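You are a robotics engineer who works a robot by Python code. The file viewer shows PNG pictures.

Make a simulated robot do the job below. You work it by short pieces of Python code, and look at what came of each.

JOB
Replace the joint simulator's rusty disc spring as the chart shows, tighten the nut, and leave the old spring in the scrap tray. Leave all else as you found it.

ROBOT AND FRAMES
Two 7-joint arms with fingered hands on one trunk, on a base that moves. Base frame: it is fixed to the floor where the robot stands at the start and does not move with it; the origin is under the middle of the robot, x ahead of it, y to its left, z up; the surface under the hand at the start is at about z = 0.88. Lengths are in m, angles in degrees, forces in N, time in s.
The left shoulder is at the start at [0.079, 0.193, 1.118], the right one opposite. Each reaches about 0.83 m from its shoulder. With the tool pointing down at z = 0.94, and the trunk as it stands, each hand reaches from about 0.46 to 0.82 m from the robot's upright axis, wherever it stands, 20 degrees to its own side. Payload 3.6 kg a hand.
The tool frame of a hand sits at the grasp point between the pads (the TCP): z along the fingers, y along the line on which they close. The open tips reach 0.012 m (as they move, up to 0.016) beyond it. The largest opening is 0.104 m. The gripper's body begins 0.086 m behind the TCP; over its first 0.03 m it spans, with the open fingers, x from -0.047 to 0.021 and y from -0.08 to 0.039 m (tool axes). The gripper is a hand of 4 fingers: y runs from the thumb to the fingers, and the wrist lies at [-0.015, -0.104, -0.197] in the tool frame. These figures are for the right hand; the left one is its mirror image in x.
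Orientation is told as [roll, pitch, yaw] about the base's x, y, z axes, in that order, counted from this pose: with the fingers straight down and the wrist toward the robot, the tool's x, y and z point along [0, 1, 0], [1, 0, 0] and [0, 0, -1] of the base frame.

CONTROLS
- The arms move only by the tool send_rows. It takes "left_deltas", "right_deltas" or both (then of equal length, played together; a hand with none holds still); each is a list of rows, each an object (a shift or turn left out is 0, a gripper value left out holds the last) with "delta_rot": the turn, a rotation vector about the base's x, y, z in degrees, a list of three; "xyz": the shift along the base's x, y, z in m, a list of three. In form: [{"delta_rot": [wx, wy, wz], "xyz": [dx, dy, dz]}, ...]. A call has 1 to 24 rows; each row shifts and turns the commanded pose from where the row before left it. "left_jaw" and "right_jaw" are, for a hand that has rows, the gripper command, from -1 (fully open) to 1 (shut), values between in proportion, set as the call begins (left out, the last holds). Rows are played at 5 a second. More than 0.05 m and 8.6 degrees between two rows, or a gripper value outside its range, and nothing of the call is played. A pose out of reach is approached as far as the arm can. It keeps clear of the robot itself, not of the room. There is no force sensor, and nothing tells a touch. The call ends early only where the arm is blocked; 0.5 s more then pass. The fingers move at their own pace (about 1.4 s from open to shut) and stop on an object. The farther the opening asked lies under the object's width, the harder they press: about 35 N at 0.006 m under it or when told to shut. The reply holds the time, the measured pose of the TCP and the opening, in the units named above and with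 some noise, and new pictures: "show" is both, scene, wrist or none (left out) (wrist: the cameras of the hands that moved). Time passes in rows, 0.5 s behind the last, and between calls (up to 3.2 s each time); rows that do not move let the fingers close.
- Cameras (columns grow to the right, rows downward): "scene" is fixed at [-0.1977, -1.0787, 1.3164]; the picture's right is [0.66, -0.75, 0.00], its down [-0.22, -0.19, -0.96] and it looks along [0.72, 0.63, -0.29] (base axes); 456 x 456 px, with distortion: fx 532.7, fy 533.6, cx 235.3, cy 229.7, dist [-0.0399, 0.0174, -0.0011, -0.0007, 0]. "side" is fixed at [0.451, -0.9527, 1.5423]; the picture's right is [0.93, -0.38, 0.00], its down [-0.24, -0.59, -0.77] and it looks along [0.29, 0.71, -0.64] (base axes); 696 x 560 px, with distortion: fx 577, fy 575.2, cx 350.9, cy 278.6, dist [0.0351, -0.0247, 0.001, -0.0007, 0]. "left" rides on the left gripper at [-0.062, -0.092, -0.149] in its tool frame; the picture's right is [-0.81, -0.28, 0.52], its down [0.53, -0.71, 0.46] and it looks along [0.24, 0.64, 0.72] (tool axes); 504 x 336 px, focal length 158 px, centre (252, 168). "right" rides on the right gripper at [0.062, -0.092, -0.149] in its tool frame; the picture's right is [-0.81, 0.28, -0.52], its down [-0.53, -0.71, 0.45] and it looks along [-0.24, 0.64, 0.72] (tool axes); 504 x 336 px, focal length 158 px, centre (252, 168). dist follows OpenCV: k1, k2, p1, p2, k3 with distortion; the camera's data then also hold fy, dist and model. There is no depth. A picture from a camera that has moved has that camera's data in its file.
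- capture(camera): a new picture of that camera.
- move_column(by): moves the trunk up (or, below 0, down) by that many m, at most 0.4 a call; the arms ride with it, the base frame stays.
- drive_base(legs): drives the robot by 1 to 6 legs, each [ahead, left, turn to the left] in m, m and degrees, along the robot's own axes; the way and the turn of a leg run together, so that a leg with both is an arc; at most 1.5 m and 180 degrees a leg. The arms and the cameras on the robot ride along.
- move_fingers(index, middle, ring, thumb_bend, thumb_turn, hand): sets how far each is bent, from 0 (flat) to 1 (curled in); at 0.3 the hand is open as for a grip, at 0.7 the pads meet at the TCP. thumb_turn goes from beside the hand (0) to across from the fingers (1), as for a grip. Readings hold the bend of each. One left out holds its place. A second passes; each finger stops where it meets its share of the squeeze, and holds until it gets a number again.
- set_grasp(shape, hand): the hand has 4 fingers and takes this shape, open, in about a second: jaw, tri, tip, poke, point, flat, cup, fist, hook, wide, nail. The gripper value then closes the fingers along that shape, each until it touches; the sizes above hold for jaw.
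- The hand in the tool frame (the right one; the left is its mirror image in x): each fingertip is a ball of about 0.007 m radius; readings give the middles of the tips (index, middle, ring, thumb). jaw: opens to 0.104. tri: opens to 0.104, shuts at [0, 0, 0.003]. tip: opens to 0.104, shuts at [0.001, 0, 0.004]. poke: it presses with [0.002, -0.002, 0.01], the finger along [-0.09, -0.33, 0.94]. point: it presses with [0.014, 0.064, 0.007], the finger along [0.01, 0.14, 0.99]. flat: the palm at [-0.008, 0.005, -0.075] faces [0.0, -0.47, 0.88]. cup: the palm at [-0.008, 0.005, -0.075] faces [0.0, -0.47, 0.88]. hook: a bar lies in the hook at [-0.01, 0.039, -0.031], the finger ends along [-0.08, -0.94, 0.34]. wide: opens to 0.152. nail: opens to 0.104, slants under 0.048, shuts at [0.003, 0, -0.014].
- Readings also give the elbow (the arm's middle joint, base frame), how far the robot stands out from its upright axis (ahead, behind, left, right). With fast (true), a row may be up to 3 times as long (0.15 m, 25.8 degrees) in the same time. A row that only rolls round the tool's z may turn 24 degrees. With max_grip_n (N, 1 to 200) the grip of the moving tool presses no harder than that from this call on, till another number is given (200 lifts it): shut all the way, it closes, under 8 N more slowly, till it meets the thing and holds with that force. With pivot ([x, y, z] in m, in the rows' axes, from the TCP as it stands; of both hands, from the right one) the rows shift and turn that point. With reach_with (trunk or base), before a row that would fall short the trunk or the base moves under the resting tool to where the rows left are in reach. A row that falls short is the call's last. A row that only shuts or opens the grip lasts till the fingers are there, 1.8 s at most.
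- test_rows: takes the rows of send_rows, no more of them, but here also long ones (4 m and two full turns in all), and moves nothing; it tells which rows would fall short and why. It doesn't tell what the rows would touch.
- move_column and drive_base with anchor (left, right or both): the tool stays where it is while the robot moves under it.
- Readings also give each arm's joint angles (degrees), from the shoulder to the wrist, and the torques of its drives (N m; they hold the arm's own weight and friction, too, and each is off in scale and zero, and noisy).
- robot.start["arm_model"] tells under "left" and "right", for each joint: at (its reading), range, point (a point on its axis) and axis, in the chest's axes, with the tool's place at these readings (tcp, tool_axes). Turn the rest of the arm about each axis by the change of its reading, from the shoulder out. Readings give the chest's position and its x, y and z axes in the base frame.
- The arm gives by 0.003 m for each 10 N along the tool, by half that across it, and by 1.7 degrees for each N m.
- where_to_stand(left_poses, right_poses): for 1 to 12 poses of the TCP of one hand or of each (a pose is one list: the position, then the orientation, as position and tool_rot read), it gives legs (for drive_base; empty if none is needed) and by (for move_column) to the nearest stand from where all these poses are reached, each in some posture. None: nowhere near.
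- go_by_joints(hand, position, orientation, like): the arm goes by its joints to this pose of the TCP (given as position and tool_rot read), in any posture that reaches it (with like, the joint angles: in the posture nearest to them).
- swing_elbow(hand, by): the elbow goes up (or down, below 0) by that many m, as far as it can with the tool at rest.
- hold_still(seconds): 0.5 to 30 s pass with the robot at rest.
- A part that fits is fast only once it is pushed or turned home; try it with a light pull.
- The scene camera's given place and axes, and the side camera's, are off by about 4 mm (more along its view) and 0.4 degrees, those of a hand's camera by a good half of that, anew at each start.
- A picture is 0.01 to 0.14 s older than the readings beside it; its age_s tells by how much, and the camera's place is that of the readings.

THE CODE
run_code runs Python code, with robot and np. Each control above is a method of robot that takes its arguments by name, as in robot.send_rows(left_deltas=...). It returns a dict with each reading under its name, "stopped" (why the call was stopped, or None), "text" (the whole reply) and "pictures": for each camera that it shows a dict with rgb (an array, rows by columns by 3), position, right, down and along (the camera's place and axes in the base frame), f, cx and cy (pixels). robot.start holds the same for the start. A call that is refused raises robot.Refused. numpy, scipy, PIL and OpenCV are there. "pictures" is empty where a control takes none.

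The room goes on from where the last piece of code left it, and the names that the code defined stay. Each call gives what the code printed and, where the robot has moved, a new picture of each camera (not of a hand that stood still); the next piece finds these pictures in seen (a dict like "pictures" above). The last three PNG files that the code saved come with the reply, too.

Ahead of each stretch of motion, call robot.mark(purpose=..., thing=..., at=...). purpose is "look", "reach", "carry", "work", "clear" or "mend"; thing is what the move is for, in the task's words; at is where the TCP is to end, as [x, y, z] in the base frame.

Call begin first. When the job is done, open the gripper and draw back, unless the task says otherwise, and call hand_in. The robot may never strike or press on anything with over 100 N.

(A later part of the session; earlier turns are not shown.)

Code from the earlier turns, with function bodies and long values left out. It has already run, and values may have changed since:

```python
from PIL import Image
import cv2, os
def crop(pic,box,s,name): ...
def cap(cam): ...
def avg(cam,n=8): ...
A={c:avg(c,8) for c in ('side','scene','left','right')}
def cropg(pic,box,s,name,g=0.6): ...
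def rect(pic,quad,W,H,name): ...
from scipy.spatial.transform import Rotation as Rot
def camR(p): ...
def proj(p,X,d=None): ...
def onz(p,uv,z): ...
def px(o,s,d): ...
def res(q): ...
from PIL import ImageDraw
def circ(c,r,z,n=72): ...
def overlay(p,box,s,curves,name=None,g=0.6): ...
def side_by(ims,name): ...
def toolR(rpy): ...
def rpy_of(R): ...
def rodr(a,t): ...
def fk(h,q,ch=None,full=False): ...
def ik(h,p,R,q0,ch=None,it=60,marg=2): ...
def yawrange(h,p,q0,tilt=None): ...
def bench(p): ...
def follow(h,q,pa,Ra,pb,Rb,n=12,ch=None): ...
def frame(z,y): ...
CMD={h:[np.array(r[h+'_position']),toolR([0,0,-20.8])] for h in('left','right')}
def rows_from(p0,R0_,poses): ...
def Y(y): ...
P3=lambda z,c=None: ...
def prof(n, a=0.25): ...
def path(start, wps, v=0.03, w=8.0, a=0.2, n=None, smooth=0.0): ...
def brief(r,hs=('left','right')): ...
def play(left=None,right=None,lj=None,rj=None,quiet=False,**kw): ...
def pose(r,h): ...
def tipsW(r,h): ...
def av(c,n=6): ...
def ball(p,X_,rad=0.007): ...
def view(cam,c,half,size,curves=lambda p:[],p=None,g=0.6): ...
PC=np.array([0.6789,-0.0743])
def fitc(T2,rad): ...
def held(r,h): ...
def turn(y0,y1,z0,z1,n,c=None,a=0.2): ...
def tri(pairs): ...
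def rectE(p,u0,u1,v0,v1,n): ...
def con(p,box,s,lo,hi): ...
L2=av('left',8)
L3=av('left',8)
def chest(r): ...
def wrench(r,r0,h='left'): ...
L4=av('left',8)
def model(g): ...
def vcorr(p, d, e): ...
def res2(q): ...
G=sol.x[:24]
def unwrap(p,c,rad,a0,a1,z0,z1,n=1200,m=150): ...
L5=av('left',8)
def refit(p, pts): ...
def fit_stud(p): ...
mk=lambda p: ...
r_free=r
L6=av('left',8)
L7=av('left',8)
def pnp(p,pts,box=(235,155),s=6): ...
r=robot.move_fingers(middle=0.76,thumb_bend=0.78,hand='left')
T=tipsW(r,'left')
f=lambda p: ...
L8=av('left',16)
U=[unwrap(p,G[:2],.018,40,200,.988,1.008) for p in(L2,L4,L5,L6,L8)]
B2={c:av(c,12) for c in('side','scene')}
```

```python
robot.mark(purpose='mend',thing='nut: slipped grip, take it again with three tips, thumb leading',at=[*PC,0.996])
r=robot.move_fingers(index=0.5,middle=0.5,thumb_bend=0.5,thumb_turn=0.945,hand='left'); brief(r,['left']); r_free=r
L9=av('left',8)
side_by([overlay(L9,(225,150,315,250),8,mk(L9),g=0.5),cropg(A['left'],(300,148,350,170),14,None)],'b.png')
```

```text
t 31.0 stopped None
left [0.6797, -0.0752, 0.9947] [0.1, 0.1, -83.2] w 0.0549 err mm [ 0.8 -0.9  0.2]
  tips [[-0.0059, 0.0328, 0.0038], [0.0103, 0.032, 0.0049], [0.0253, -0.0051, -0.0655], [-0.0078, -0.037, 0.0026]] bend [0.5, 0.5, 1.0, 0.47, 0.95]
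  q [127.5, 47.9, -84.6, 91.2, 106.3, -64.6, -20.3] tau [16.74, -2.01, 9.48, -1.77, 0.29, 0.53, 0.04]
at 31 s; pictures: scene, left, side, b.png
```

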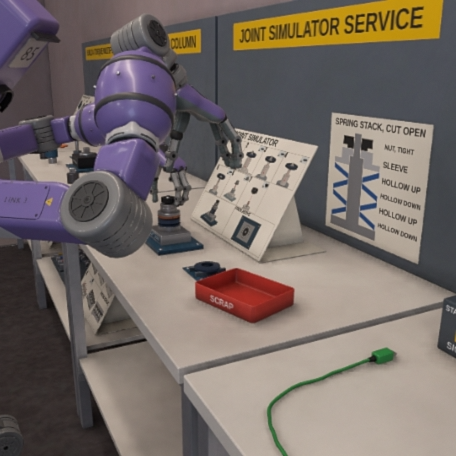

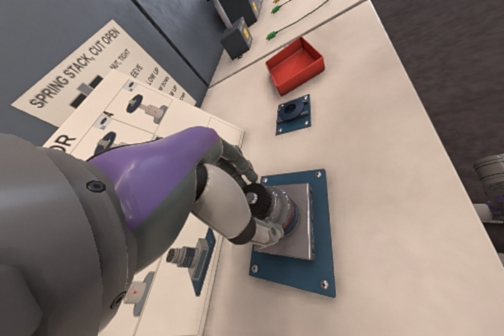

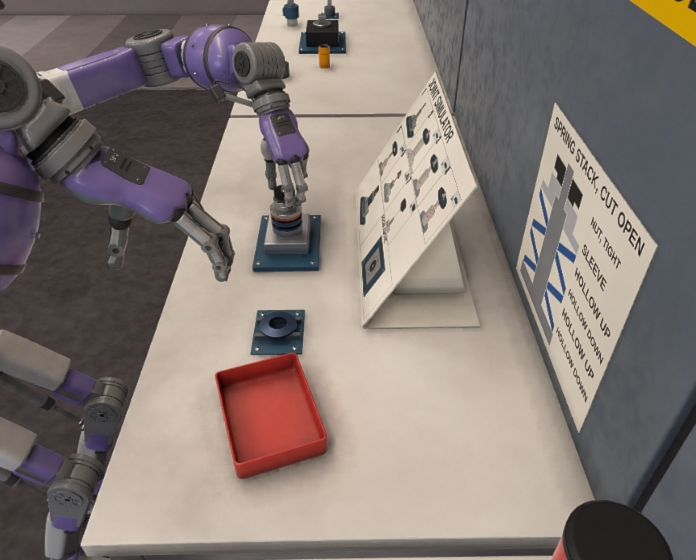

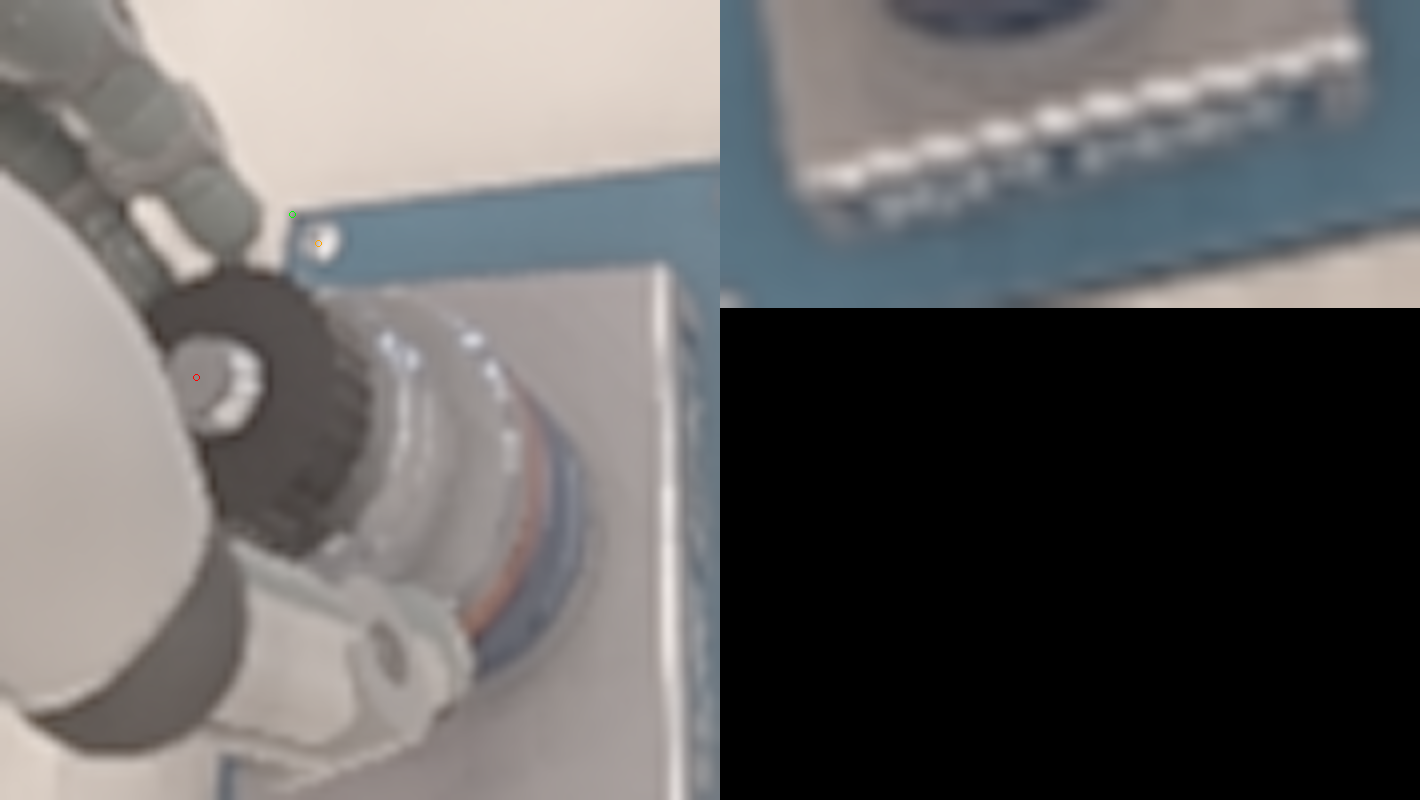

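```python
c1=PC+np.array([-0.0018,0.0002])
r=play(left=[(P3(0.996,c1),Y(-83))]); r_free=r
robot.mark(purpose='work',thing='nut: break loose',at=[*c1,0.996])
r=robot.move_fingers(index=0.72,middle=0.72,thumb_bend=0.72,hand='left'); brief(r,['left']); wrench(r,r_free); held(r,'left')
L10=av('left',8)
r=play(left=turn(-83,-75,0.996,0.996,3,c=c1,a=0.3)); wrench(r,r_free); held(r,'left')
L11=av('left',8)
side_by([overlay(L10,(225,150,315,250),8,mk(L10),g=0.5),overlay(L11,(225,150,315,250),8,mk(L11),g=0.5)],'b.png')
U=[unwrap(p,G[:2],.018,60,220,.988,1.008) for p in(L9,L10,L11)]
Image.fromarray(np.clip((np.vstack(U)-5)*6,0,255).astype(np.uint8)).save('a.png')
```

```text
t 31.6 stopped None
left [0.678, -0.0746, 0.9965] [0.1, 0.1, -83.2] w 0.0535 err mm [ 0.9 -0.5  0.5]
  tips [[-0.0059, 0.0328, 0.0038], [0.0108, 0.0327, 0.0037], [0.0253, -0.0051, -0.0655], [-0.0083, -0.0353, 0.0025]] bend [0.5, 0.5, 1.0, 0.5, 0.96]
  q [127.6, 48.1, -84.6, 91.6, 106.2, -64.7, -20.0] tau [16.88, -1.57, 9.87, -1.97, 0.34, 0.46, 0.0]
t 32.7 stopped None
left [0.6762, -0.0727, 0.9991] [0.1, 0.1, -83.3] w 0.0279 err mm [-0.9  1.4  3.1]
  tips [[-0.008, 0.0248, 0.0079], [0.0128, 0.0227, 0.0067], [0.0253, -0.0051, -0.0655], [-0.0061, -0.0192, 0.0065]] bend [0.54, 0.55, 1.0, 0.69, 0.99]
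  q [127.8, 48.2, -84.4, 91.8, 106.4, -65.0, -20.0] tau [14.51, -3.12, 8.54, -1.84, -0.16, 1.18, 0.02]
force on world [ 1.8 -5.4 -5.8] moment [ 0.04 -0.27  0.26]
centre in tool [0.0003 0.0031 0.0069] radius 0.0232 world [ 0.6769 -0.0757  0.9922]
t 33.8 stopped None
left [0.675, -0.0728, 0.9992] [-0.1, 0.1, -75.0] w 0.0278 err mm [-2.1  1.3  3.2]
  tips [[-0.0103, 0.0236, 0.0069], [0.0127, 0.0253, 0.0073], [0.0253, -0.0051, -0.0655], [-0.0013, -0.0187, 0.0058]] bend [0.55, 0.54, 1.0, 0.69, 1.0]
  q [129.9, 49.6, -87.1, 96.0, 101.3, -62.0, -8.0] tau [14.46, -2.73, 9.21, -4.24, -1.21, 1.53, -0.02]
force on world [ 9.1 -6.8 -5.1] moment [0.36 0.07 0.23]
centre in tool [0.0027 0.0043 0.0065] radius 0.0233 world [ 0.6787 -0.0762  0.9927]
at 34 s; pictures: scene, left, side, b.png, a.png
```

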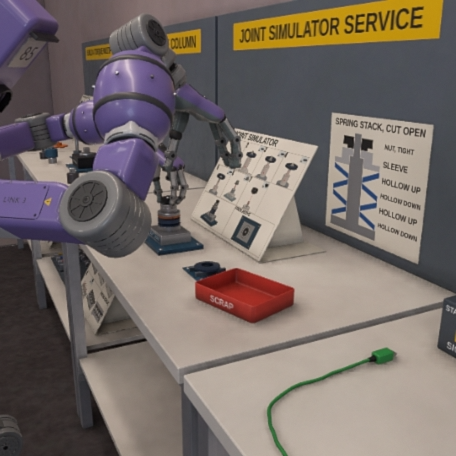

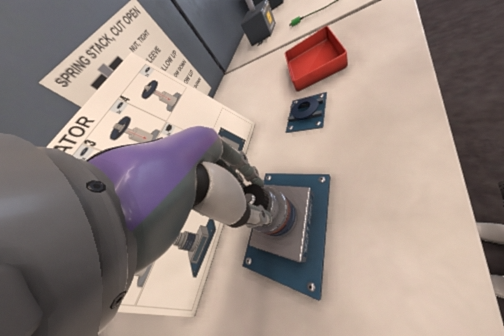

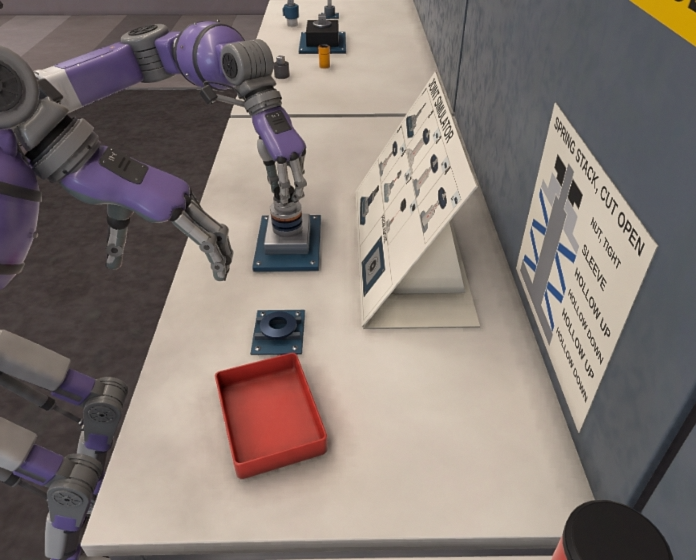

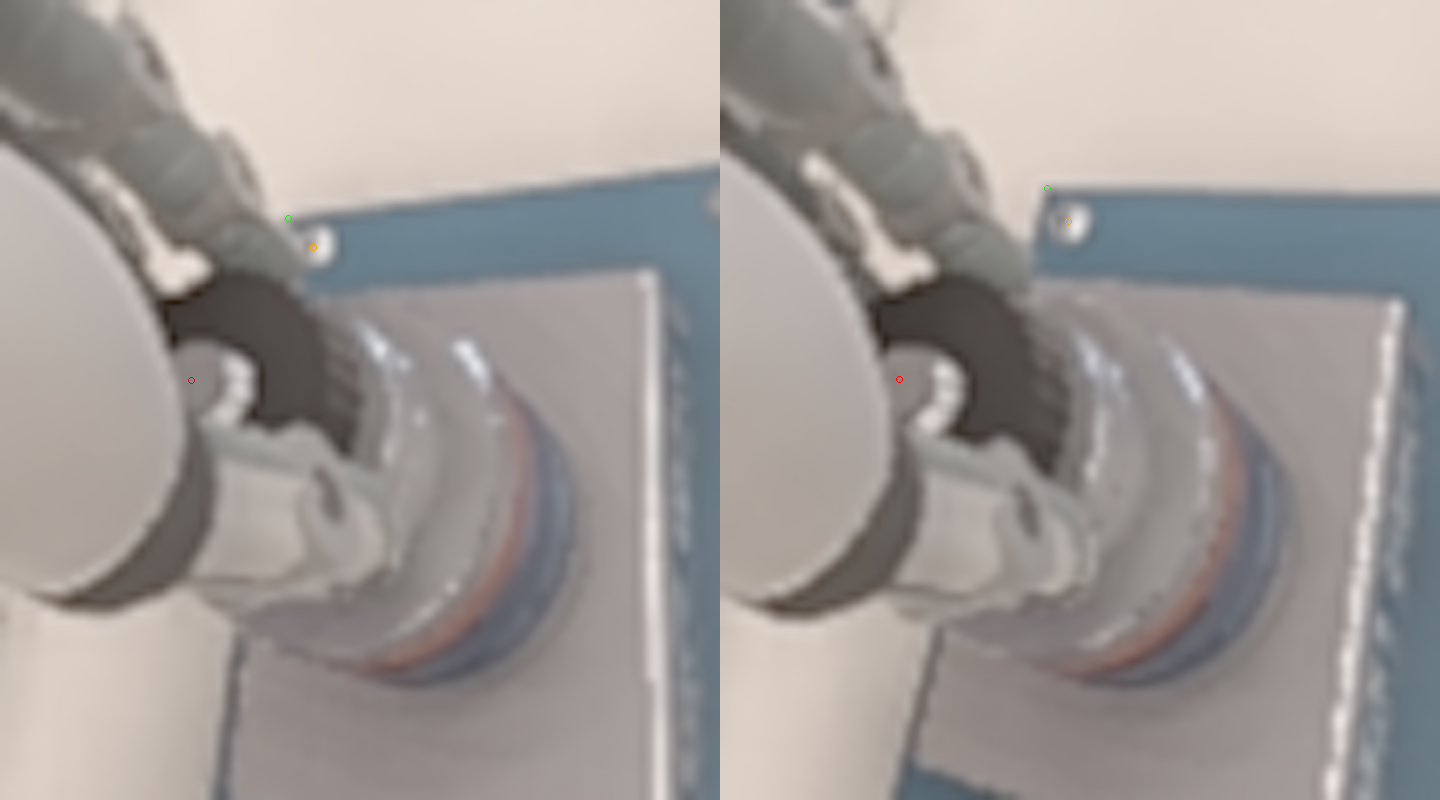

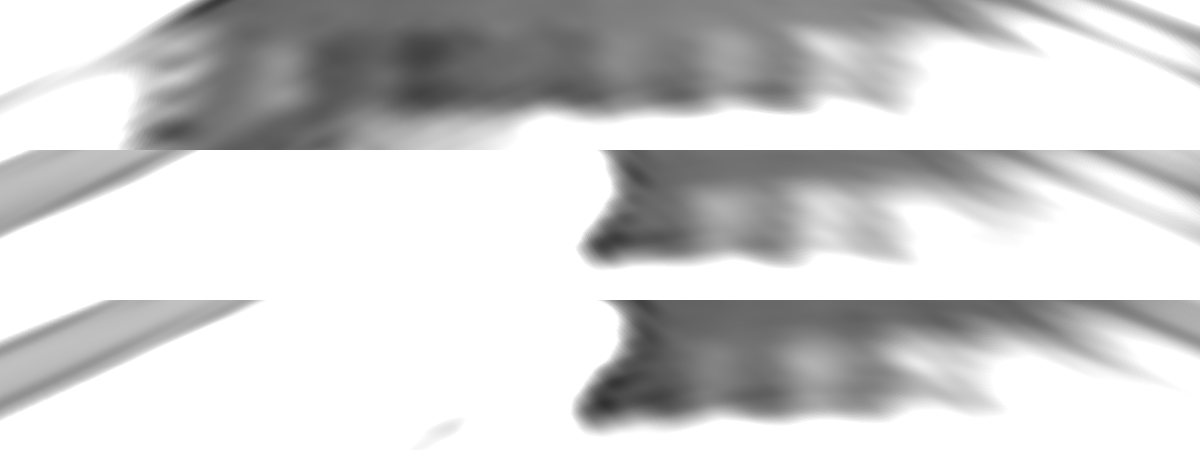

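```python
r=robot.move_fingers(thumb_turn=0.88,hand='left'); brief(r,['left']); wrench(r,r_free); held(r,'left')
L12=av('left',8)
side_by([overlay(L11,(225,150,315,250),8,mk(L11),g=0.5),overlay(L12,(225,150,315,250),8,mk(L12),g=0.5)],'b.png')
U=[unwrap(p,G[:2],.018,60,220,.988,1.008) for p in(L9,L11,L12)]
Image.fromarray(np.clip((np.vstack(U)-5)*6,0,255).astype(np.uint8)).save('a.png')
```

```text
t 35.0 stopped None
left [0.6773, -0.0777, 0.9978] [0.1, -0.2, -75.1] w 0.0071 err mm [ 0.2 -3.6  1.8]
  tips [[-0.0093, 0.0181, 0.0052], [0.0122, 0.0188, 0.0063], [0.0253, -0.0051, -0.0655], [-0.0225, 0.0181, -0.0108]] bend [0.59, 0.59, 1.0, 0.85, 0.91]
  q [129.8, 49.1, -87.2, 95.7, 101.1, -61.3, -8.0] tau [14.9, 1.5, 7.91, -4.19, -0.89, -0.64, -0.05]
force on world [ 4.4  5.2 -3.3] moment [0.09 0.19 0.16]
centre in tool [   3.9596 -185.3994   -0.0025] radius 185.4602 world [-43.1683 180.105    0.3601]
at 35 s; pictures: scene, left, side, b.png, a.png
```

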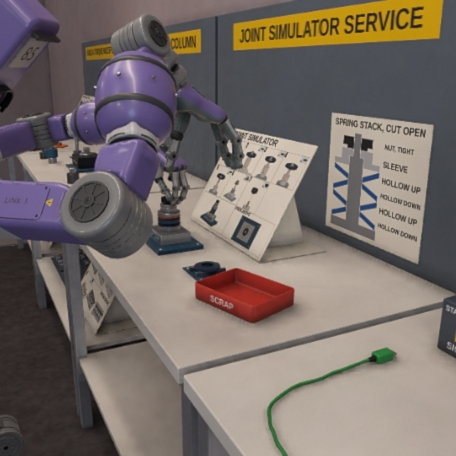

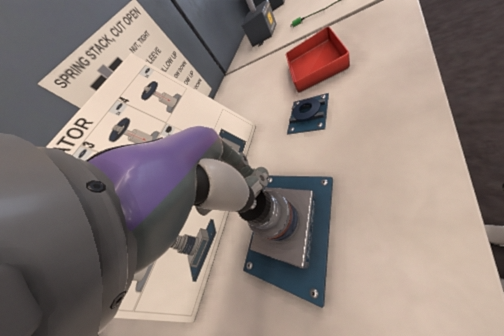

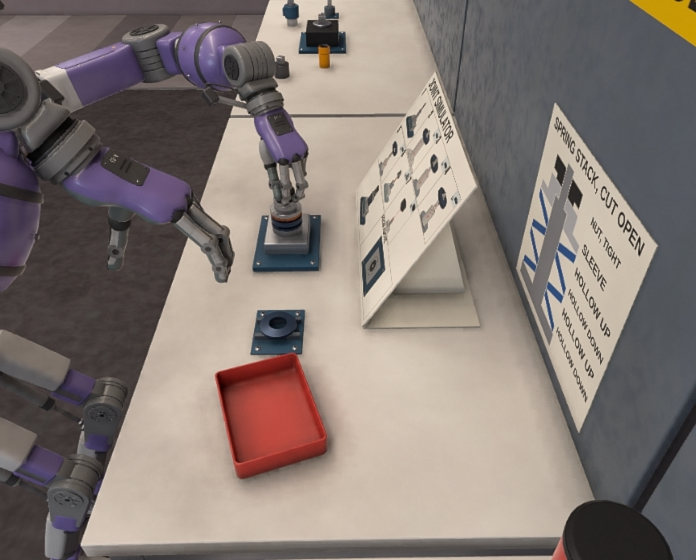

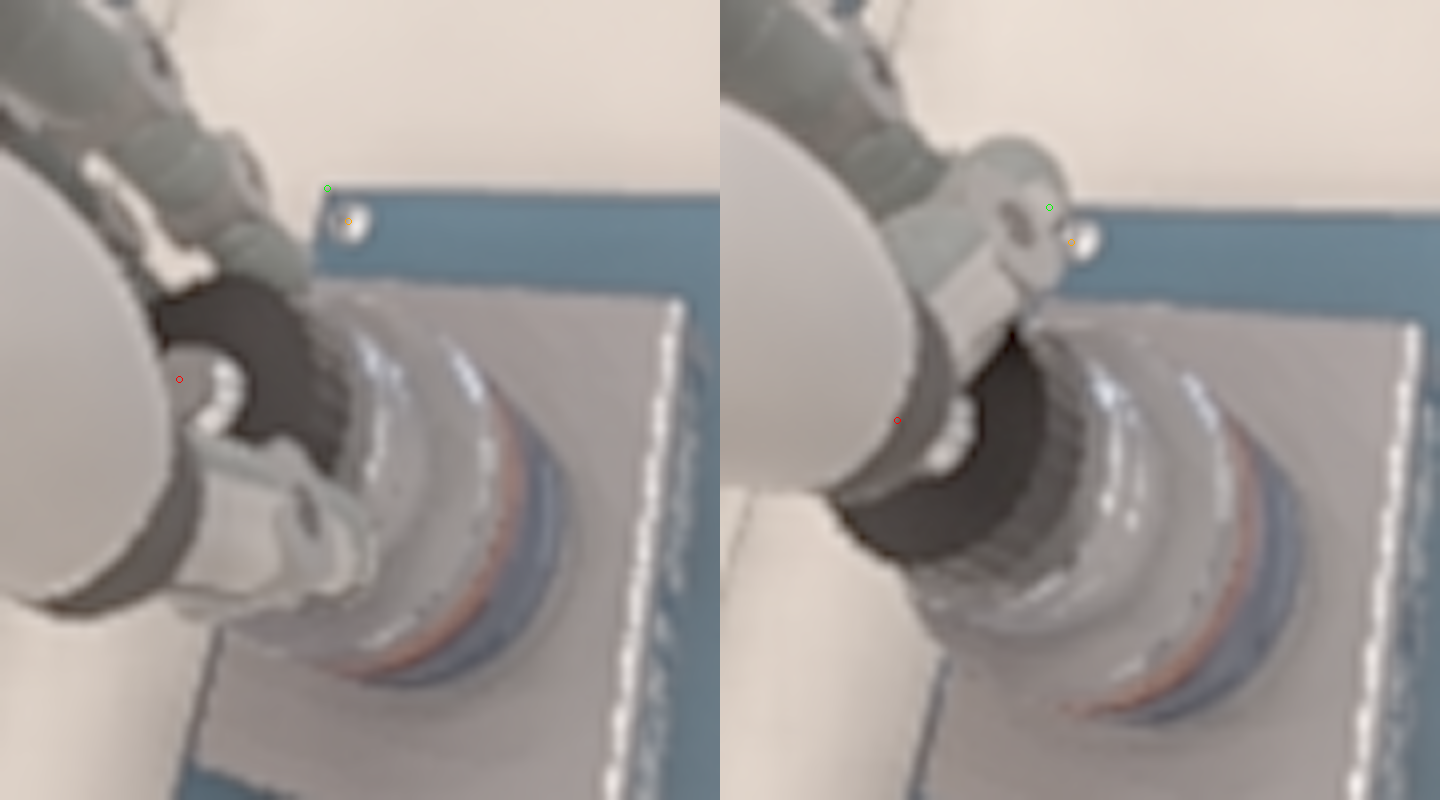

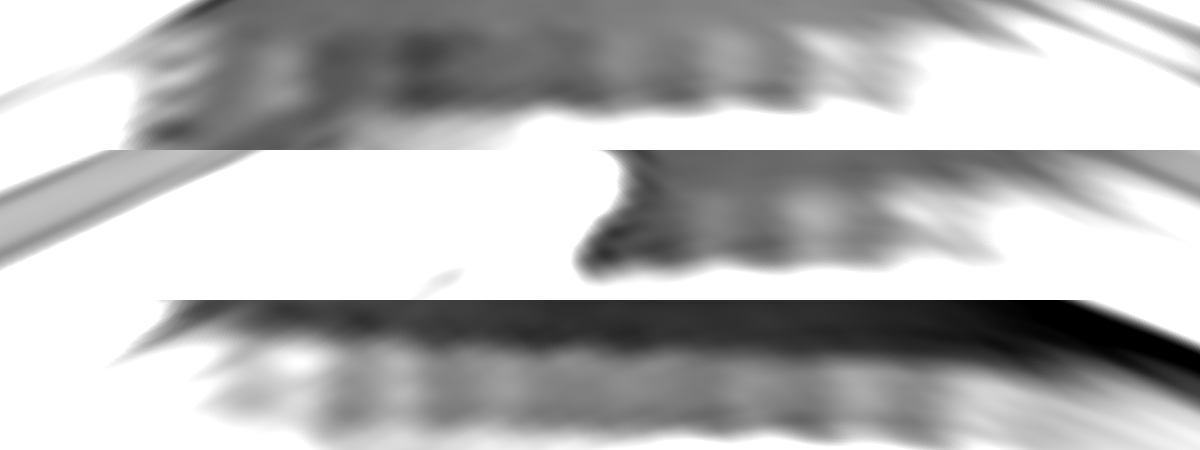

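```python
def Hpose(yy,tilt):
    # start from fingers down with closing line at heading yy, tilt about that line (+: tool x goes up)
    R=Y(yy); return rodr(R[:,1],np.radians(-tilt*np.sign(1)))@R
print(Hpose(-110,90).round(2))
ch=chest(r); q=np.array(r['left_joint angles'])
for tilt in(85,-85):
    R_=Hpose(-110,tilt); print('tilt',tilt,'x',R_[:,0].round(2),'z',R_[:,2].round(2))
```

```text
[[-0.   -0.34 -0.94]
 [-0.   -0.94  0.34]
 [-1.   -0.    0.  ]]
tilt 85 x [ 0.08 -0.03 -1.  ] z [-0.94  0.34 -0.09]
tilt -85 x [ 0.08 -0.03  1.  ] z [ 0.94 -0.34 -0.09]
at 35 s; pictures: none, as the robot has not moved
```

```python
def Hpose(yy,tilt):
    R=Y(yy); return rodr(R[:,1],np.radians(tilt))@R   # tilt>0: tool x up (index lowest)
p0,R0c=CMD['left']; pn=P3(0.9945)
for name,tilt,ystart in(('index low',85,-110),('index top',-85,-20)):
    qa,e,m=follow('left',q,p0,R0c,pn,Y(ystart),10,ch); qa,e,m=follow('left',qa,pn,Y(ystart),pn,Hpose(ystart,tilt),15,ch); print(name,qa.round(),e,m)
    for sg in(-1,1):
        qq=qa.copy()
        for d in range(0,110,15):
            qq,e=ik('left',pn,Hpose(ystart+sg*d,tilt),qq,ch)
            if e>.003: break
            pts=fk('left',qq,ch,True)[2]; print('  ',ystart+sg*d,qq.round(),'elbow',bench(pts[3]).round(2),'wrist',bench(pts[5]).round(2))
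```

```text
index low [ 83.  66. -65. 130.  -7. -24.  -8.] 8.231277305006113e-05 14.02604193651868
   -110 [ 83.  66. -65. 130.  -7. -24.  -8.] elbow [0.29 0.51 1.03] wrist [0.46 0.28 1.03]
   -125 [ 90.  71. -71. 121.  -3.   2.  -9.] elbow [0.28 0.52 1.06] wrist [0.49 0.33 1.03]
   -140 [ 99.  69. -79. 108.  -5.  27.  -5.] elbow [0.3  0.52 1.07] wrist [0.54 0.36 1.03]
   -155 [103.  63. -81.  93.  -8.  51.  -3.] elbow [0.33 0.5  1.07] wrist [0.59 0.39 1.03]
   -170 [106.  54. -82.  75. -10.  75.  -3.] elbow [0.37 0.47 1.06] wrist [0.65 0.4  1.03]
   -185 [109.  41. -83.  52. -12.  99.  -5.] elbow [0.42 0.42 1.06] wrist [0.7  0.39 1.03]
   -110 [ 83.  66. -65. 130.  -7. -24.  -8.] elbow [0.29 0.51 1.03] wrist [0.46 0.28 1.03]
   -95 [ 81.  57. -65. 135. -11. -51.  -9.] elbow [0.32 0.48 1.  ] wrist [0.44 0.22 1.03]
   -80 [ 81.  45. -66. 134. -17. -75. -12.] elbow [0.36 0.44 0.97] wrist [0.44 0.17 1.03]
   -65 [ 83.  32. -67. 127. -24. -94. -15.] elbow [0.39 0.38 0.95] wrist [0.45 0.11 1.03]
   -50 [  85.   22.  -68.  117.  -31. -108.  -16.] elbow [0.42 0.33 0.94] wrist [0.47 0.06 1.03]
   -35 [  81.   10.  -60.  104.  -45. -113.  -22.] elbow [0.42 0.26 0.92] wrist [0.51 0.01 1.03]
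   -20 [  78.   -3.  -50.   88.  -61. -112.  -25.] elbow [0.41 0.2  0.91] wrist [ 0.56 -0.02  1.03]
   -5 [  80.  -14.  -38.   69.  -75. -113.  -21.] elbow [0.41 0.14 0.93] wrist [ 0.61 -0.04  1.03]
index top [ 75.  63. -52. 103. 150. -19.   6.] 0.00016122638983260404 13.52780724562453
   -20 [ 75.  63. -52. 103. 150. -19.   6.] elbow [0.29 0.5  1.01] wrist [0.55 0.37 1.  ]
   -35 [ 81.  55. -52.  87. 151. -44.   3.] elbow [0.33 0.48 1.  ] wrist [0.6  0.39 1.  ]
   -50 [ 89.  46. -54.  67. 150. -68.  -0.] elbow [0.38 0.44 1.  ] wrist [0.66 0.4  1.  ]
   -65 [ 99.  32. -57.  40. 148. -94.  -6.] elbow [0.43 0.38 1.02] wrist [0.72 0.39 1.  ]
   -20 [ 75.  63. -52. 103. 150. -19.   6.] elbow [0.29 0.5  1.01] wrist [0.55 0.37 1.  ]
   -5 [ 80.  69. -64. 116. 150.   8.   9.] elbow [0.28 0.52 1.03] wrist [0.5  0.34 1.  ]
   10 [ 85.  68. -73. 126. 157.  35.   2.] elbow [0.29 0.52 1.04] wrist [0.47 0.29 1.  ]
   25 [ 85.  61. -75. 132. 159.  62.  -3.] elbow [0.31 0.5  1.02] wrist [0.44 0.24 1.  ]
   40 [ 84.  50. -75. 133. 157.  87.  -8.] elbow [0.35 0.46 0.99] wrist [0.44 0.18 1.  ]
   55 [ 84.  37. -75. 128. 152. 107. -12.] elbow [0.38 0.4  0.96] wrist [0.44 0.12 1.  ]
   70 [ 71.  20. -60. 118. 133. 113. -28.] elbow [0.37 0.32 0.89] wrist [0.46 0.07 1.  ]
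   85 [ 65.   4. -49. 106. 113. 112. -36.] elbow [0.36 0.24 0.87] wrist [0.5  0.02 1.  ]
at 35 s; pictures: none, as the robot has not moved
```

```python
robot.mark(purpose='mend',thing='nut: slipped grip, take it from the side',at=[*PC,0.9945])
Rh=Hpose(-135,85); Rs=CMD['left'][1]; ps=[CMD['left']]*2+[(P3(1.002,c1),Rs),(P3(1.014,c1),Rs),(P3(1.028,c1),Rs)]
rv=Rot.from_matrix(Rh@Rs.T).as_rotvec(); print(np.degrees(np.linalg.norm(rv)))
n=17
for i,t in enumerate(prof(n,0.2)):
    R_=Rot.from_rotvec(rv*t).as_matrix()@Rs; d=min(0.052,0.043+0.004*i); ps.append((pn-d*R_[:,2],R_))
t=robot.test_rows(left_deltas=rows_from(*CMD['left'],ps)); print(t['text'])
r=play(left=ps,lj=-0.25)
r=robot.set_grasp(shape='tip',hand='left'); brief(r,['left'])
```

```text
100.63974750413948
every row is in reach
left fingertips at the last pose, as now bent (base frame): [[0.633, -0.055, 0.99], [0.634, -0.057, 1.011], [0.601, 0.01, 1.03], [0.62, -0.042, 0.979]]
t 41.4 stopped None
left [0.6426, -0.0369, 0.9997] [85.2, -0.3, -135.0] w 0.0654 err mm [0.3 0.8 0.7]
  tips [[-0.0097, 0.0383, 0.0036], [0.0088, 0.0395, 0.0038], [0.0247, -0.0064, -0.0557], [0.0, -0.0406, 0.0028]] bend [0.45, 0.45, 0.95, 0.45, 0.99]
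  q [60.2, 75.2, -38.1, 121.4, 155.9, -21.8, -169.2] tau [8.99, 6.6, 8.99, 0.7, 0.47, 0.15, 0.03]
t 42.3 stopped None
left [0.6425, -0.037, 0.9996] [85.2, -0.3, -135.0] w 0.1025 err mm [0.2 0.7 0.6]
  tips [[0.0007, 0.0569, 0.0028], [0.0086, -0.0039, -0.0456], [0.0247, -0.0064, -0.0557], [0.0001, -0.06, 0.0028]] bend [0.31, 0.92, 0.95, 0.33, 0.97]
  q [60.3, 75.2, -38.2, 121.5, 155.8, -21.6, -169.1] tau [9.04, 7.11, 8.81, 0.75, 0.46, 0.22, 0.04]
at 42 s; pictures: scene, left, side
```

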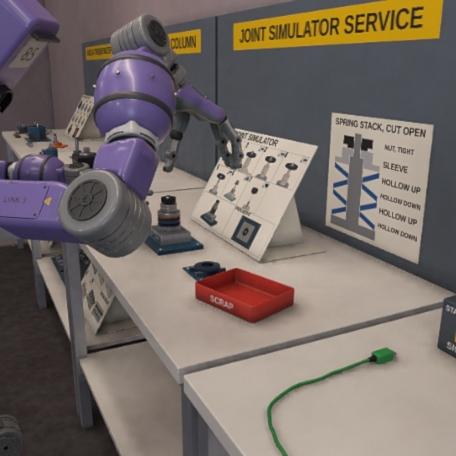

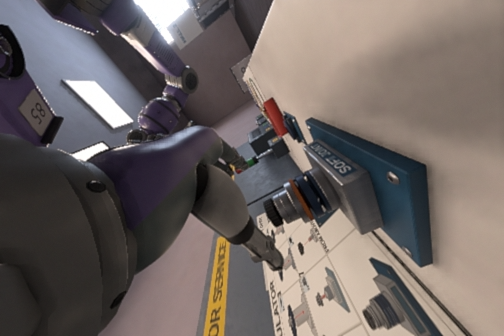

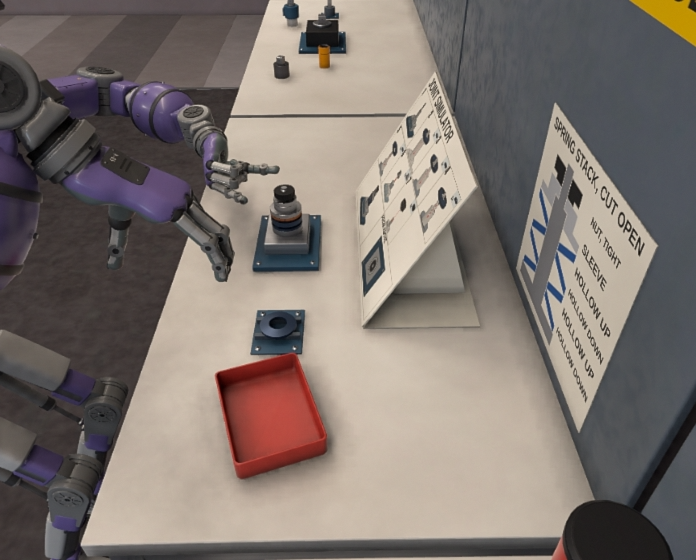

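```python
r_free=r
L13=av('left',16)
im=cropg(L13,(255,160,345,240),14,None,0.6).rotate(-75,expand=True,resample=Image.BICUBIC); im.save('a.png')
overlay(L13,(225,110,445,280),6,mk(L13)+[ball(L13,t) for t in tipsW(r,'left')[[0,3]]],'b.png')
def Hp(yy,z=0.9945,c=None,depth=0.001,tilt=85):
    R_=Hpose(yy,tilt); return (P3(z,c)-depth*R_[:,2],R_)
ps=[Hp(-135)]+[Hp(y) for y in range(-130,-59,5)]
t=robot.test_rows(left_deltas=rows_from(*CMD['left'],ps)); print(t['text'])
qq=np.array(r['left_joint angles']); ch=chest(r)
for p_,R_ in ps:
    qq,e=ik('left',p_,R_,qq,ch,marg=1); pts=fk('left',qq,ch,True)[2]; print(qq.round(),round(e,4),bench(pts[3]).round(2))
```

```text
every row is in reach
left fingertips at the last pose, as now bent (base frame): [[0.709, -0.123, 0.995], [0.637, -0.095, 1.008], [0.628, -0.096, 1.025], [0.65, -0.023, 0.995]]
[  74.   66.  -49.  113.  145.  -23. -159.] 0.0 [0.28 0.51 1.02]
[  77.   68.  -54.  117.  141.  -14. -155.] 0.0001 [0.28 0.52 1.03]
[  85.   70.  -65.  121.  136.   -3. -149.] 0.0001 [0.28 0.52 1.05]
[ 102.   71.  -85.  124.  139.    9. -148.] 0.0001 [0.29 0.52 1.07]
[ 111.   70.  -96.  127.  147.   19. -155.] 0.0001 [0.3  0.52 1.09]
[ 114.   68. -101.  130.  153.   28. -160.] 0.0001 [0.31 0.52 1.09]
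[ 115.   66. -102.  132.  157.   37. -163.] 0.0 [0.32 0.51 1.09]
[ 115.   63. -103.  134.  160.   47. -165.] 0.0 [0.33 0.5  1.09]
[ 115.   59. -103.  134.  162.   56. -167.] 0.0 [0.35 0.49 1.09]
[ 121.   54. -110.  135.  163.   66. -163.] 0.0002 [0.37 0.47 1.11]
[ 109.   52.  -97.  134.  163.   72. -171.] 0.0044 [0.38 0.47 1.06]
[ 108.   48.  -97.  133.  163.   80. -171.] 0.0069 [0.39 0.45 1.06]
[ 108.   44.  -97.  132.  163.   88. -171.] 0.0095 [0.41 0.43 1.05]
[ 107.   40.  -97.  130.  163.   95. -171.] 0.0122 [0.42 0.42 1.05]
[ 107.   36.  -97.  127.  163.  101. -171.] 0.0149 [0.43 0.4  1.04]
[ 106.   32.  -96.  124.  163.  106. -171.] 0.0175 [0.44 0.38 1.04]
at 42 s; pictures: scene, side, a.png, b.png
```

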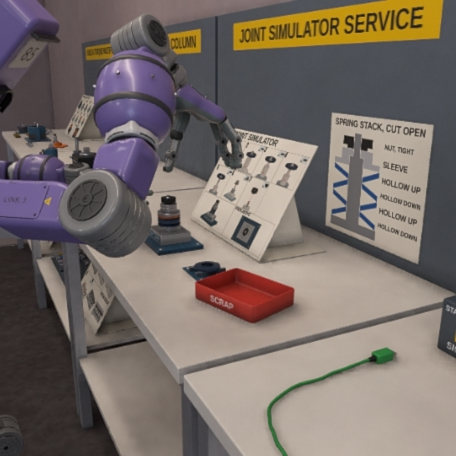

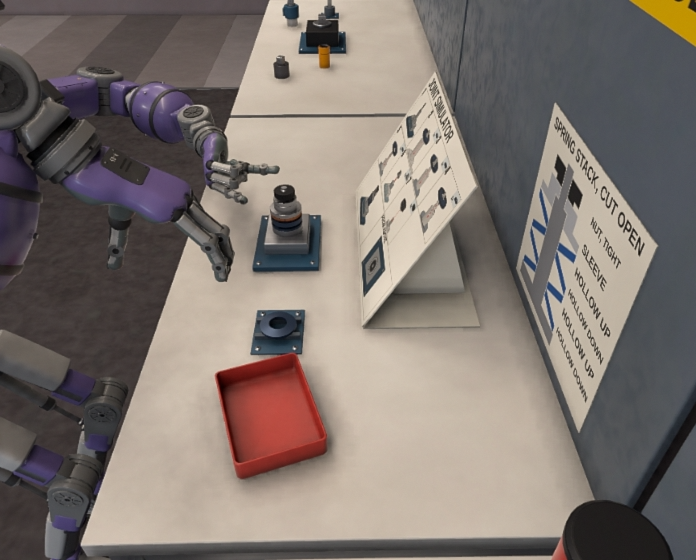

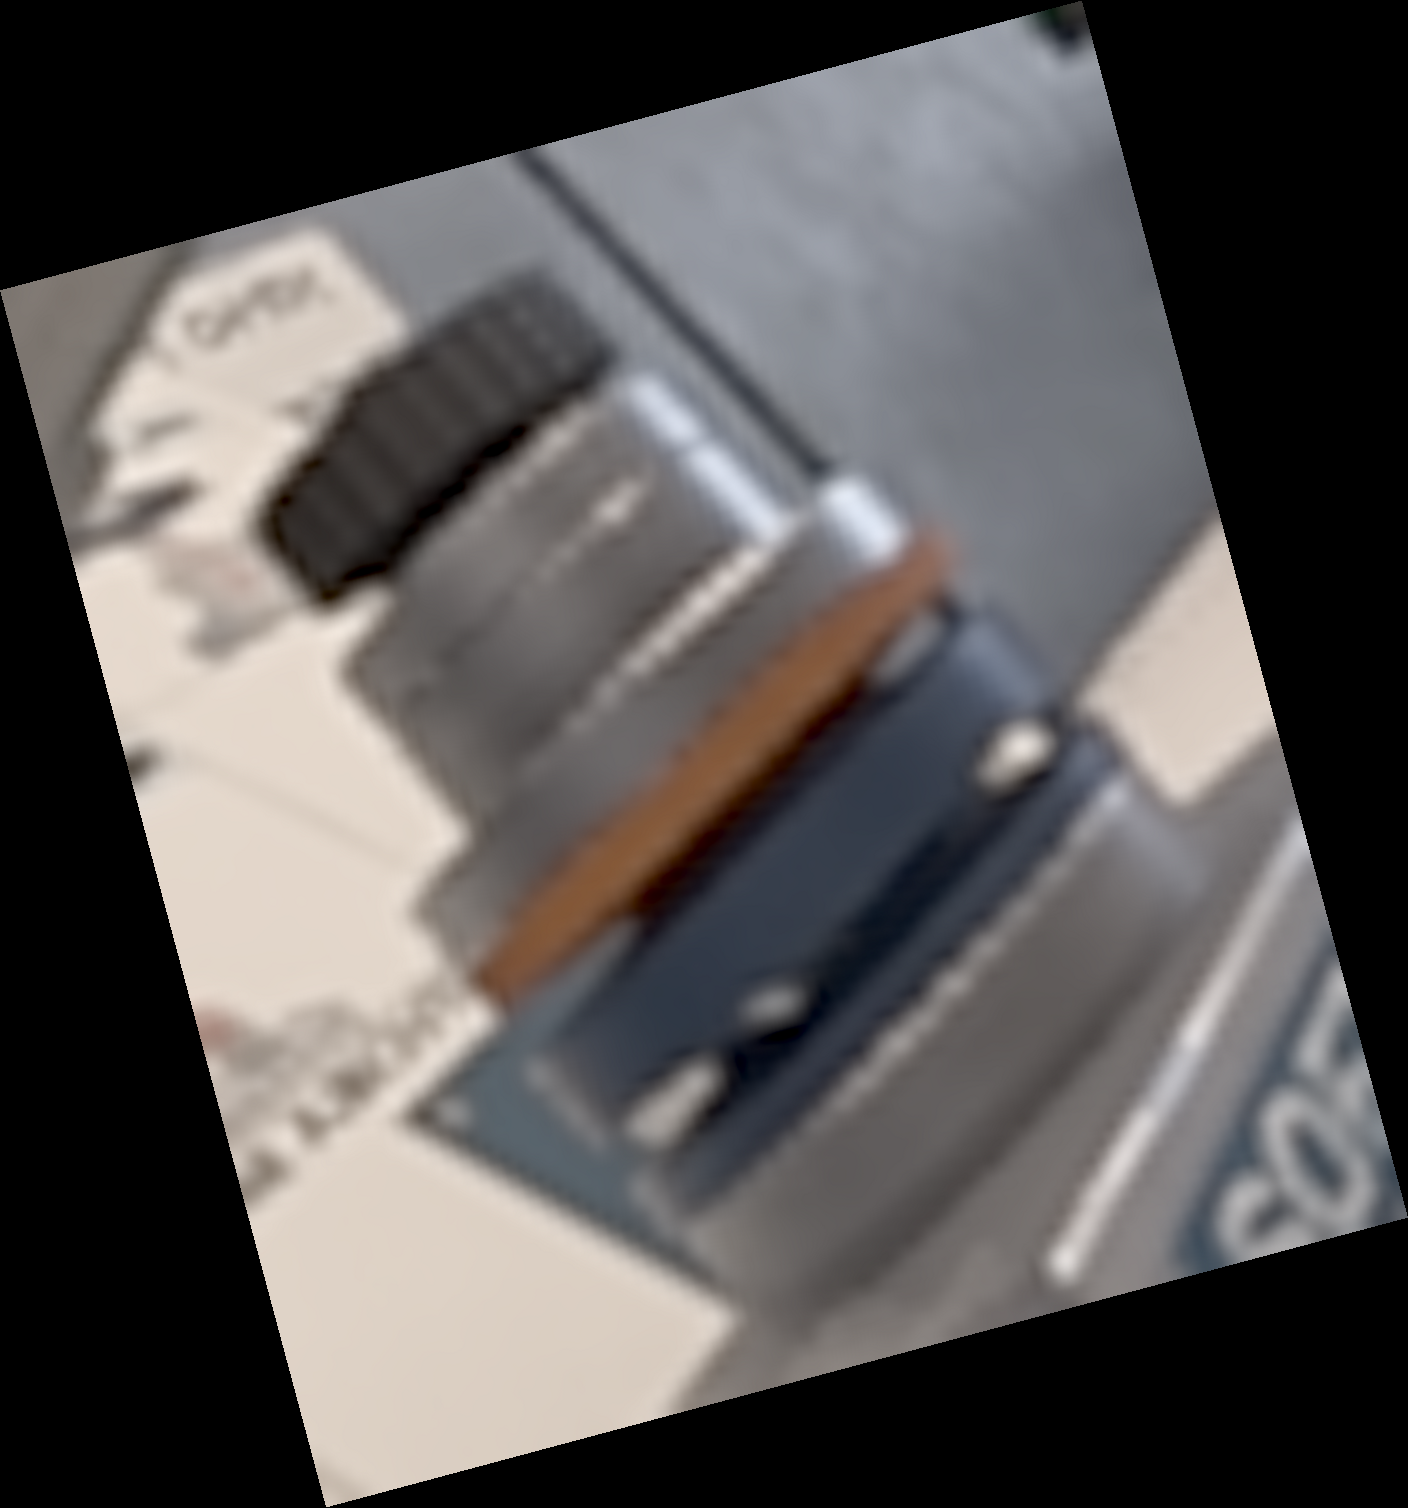

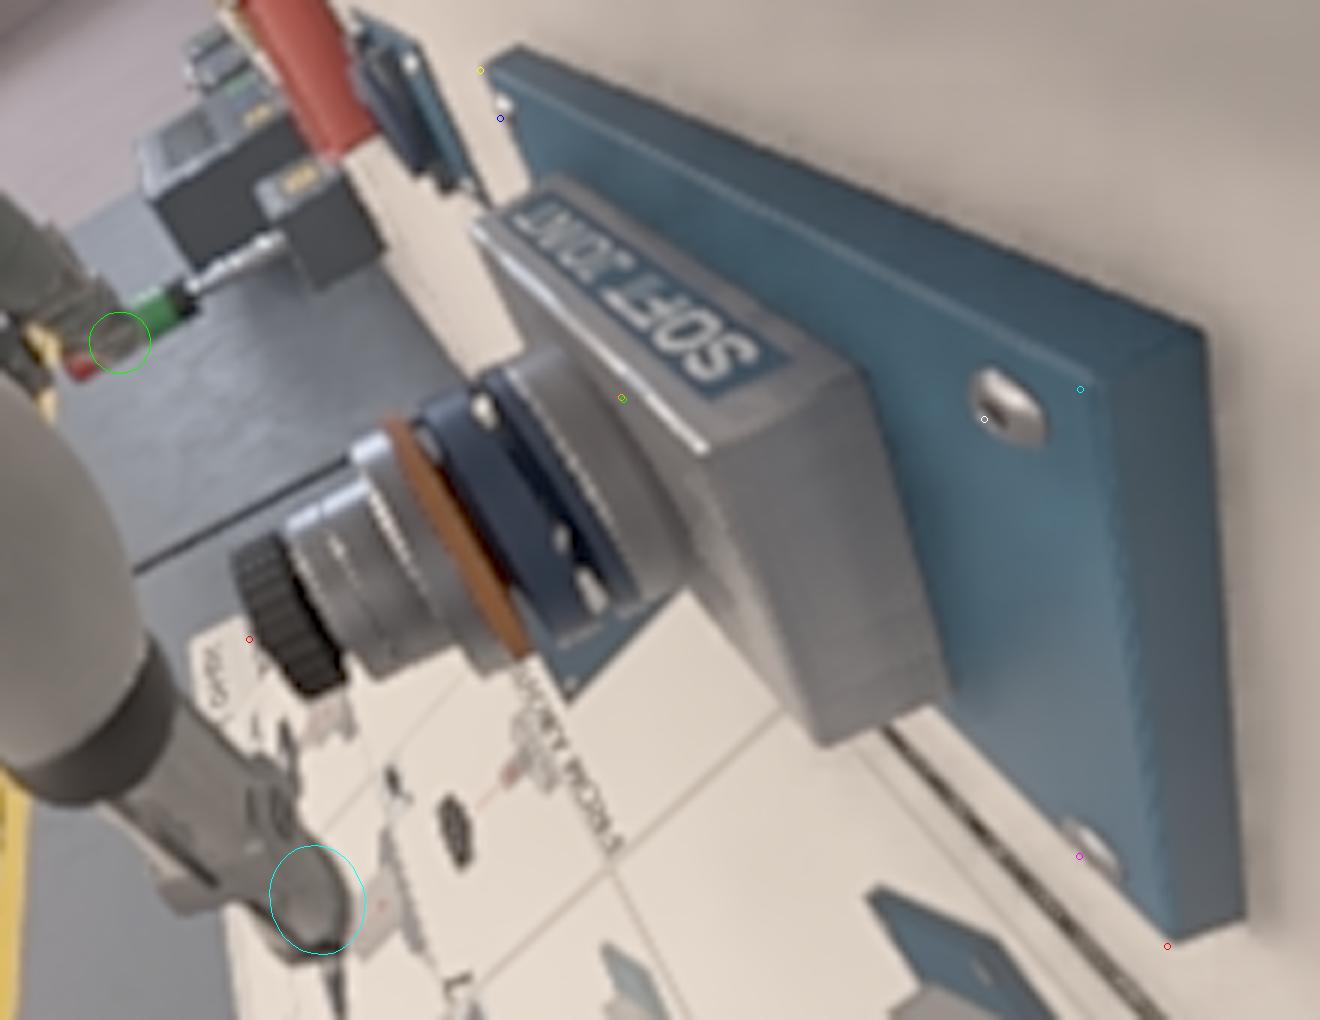

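```python
S13=av('side',12); T13=tipsW(r,'left')
overlay(S13,(220,150,310,230),14,[ball(S13,t) for t in T13],'a.png')
def virt(p,c,half,n=900,g=0.6,up=(0,0,1),curves=()):
    # a straight-on, upright view toward c, drawn from picture p
    c=np.array(c,float); o=p['position']+(camR(p).T@p['corr'][:3] if p.get('corr') is not None else 0); d=c-o; L=np.linalg.norm(d); d/=L
    a=np.cross(d,up); a/=np.linalg.norm(a); b=np.cross(d,a); u,v=np.meshgrid(np.linspace(-half,half,n),np.linspace(-half,half,n))
    uv=(proj(p,c+u.reshape(-1,1)*a+v.reshape(-1,1)*b)-.5).reshape(n,n,2).astype(np.float32)
    im=Image.fromarray((255*(np.clip(cv2.remap(p['f32'],uv[...,0],uv[...,1],cv2.INTER_CUBIC),0,255)/255)**g).astype(np.uint8)); dr=ImageDraw.Draw(im)
    cols=['red','lime','cyan','yellow','magenta','orange','white','blue']
    for i,cv in enumerate(curves):
        w=np.atleast_2d(cv)-o; k=L/(w@d); q_=np.stack([(w@a)*k,(w@b)*k],1)/(2*half)*n+n/2
        if len(q_)==1: dr.ellipse([q_[0,0]-3,q_[0,1]-3,q_[0,0]+3,q_[0,1]+3],outline=cols[i%8])
        else: dr.line([tuple(x) for x in q_],fill=cols[i%8])
    return im
virt(L13,P3(0.965),0.05,1000).save('b.png')
```

```text
at 42 s; pictures: a.png, b.png
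```

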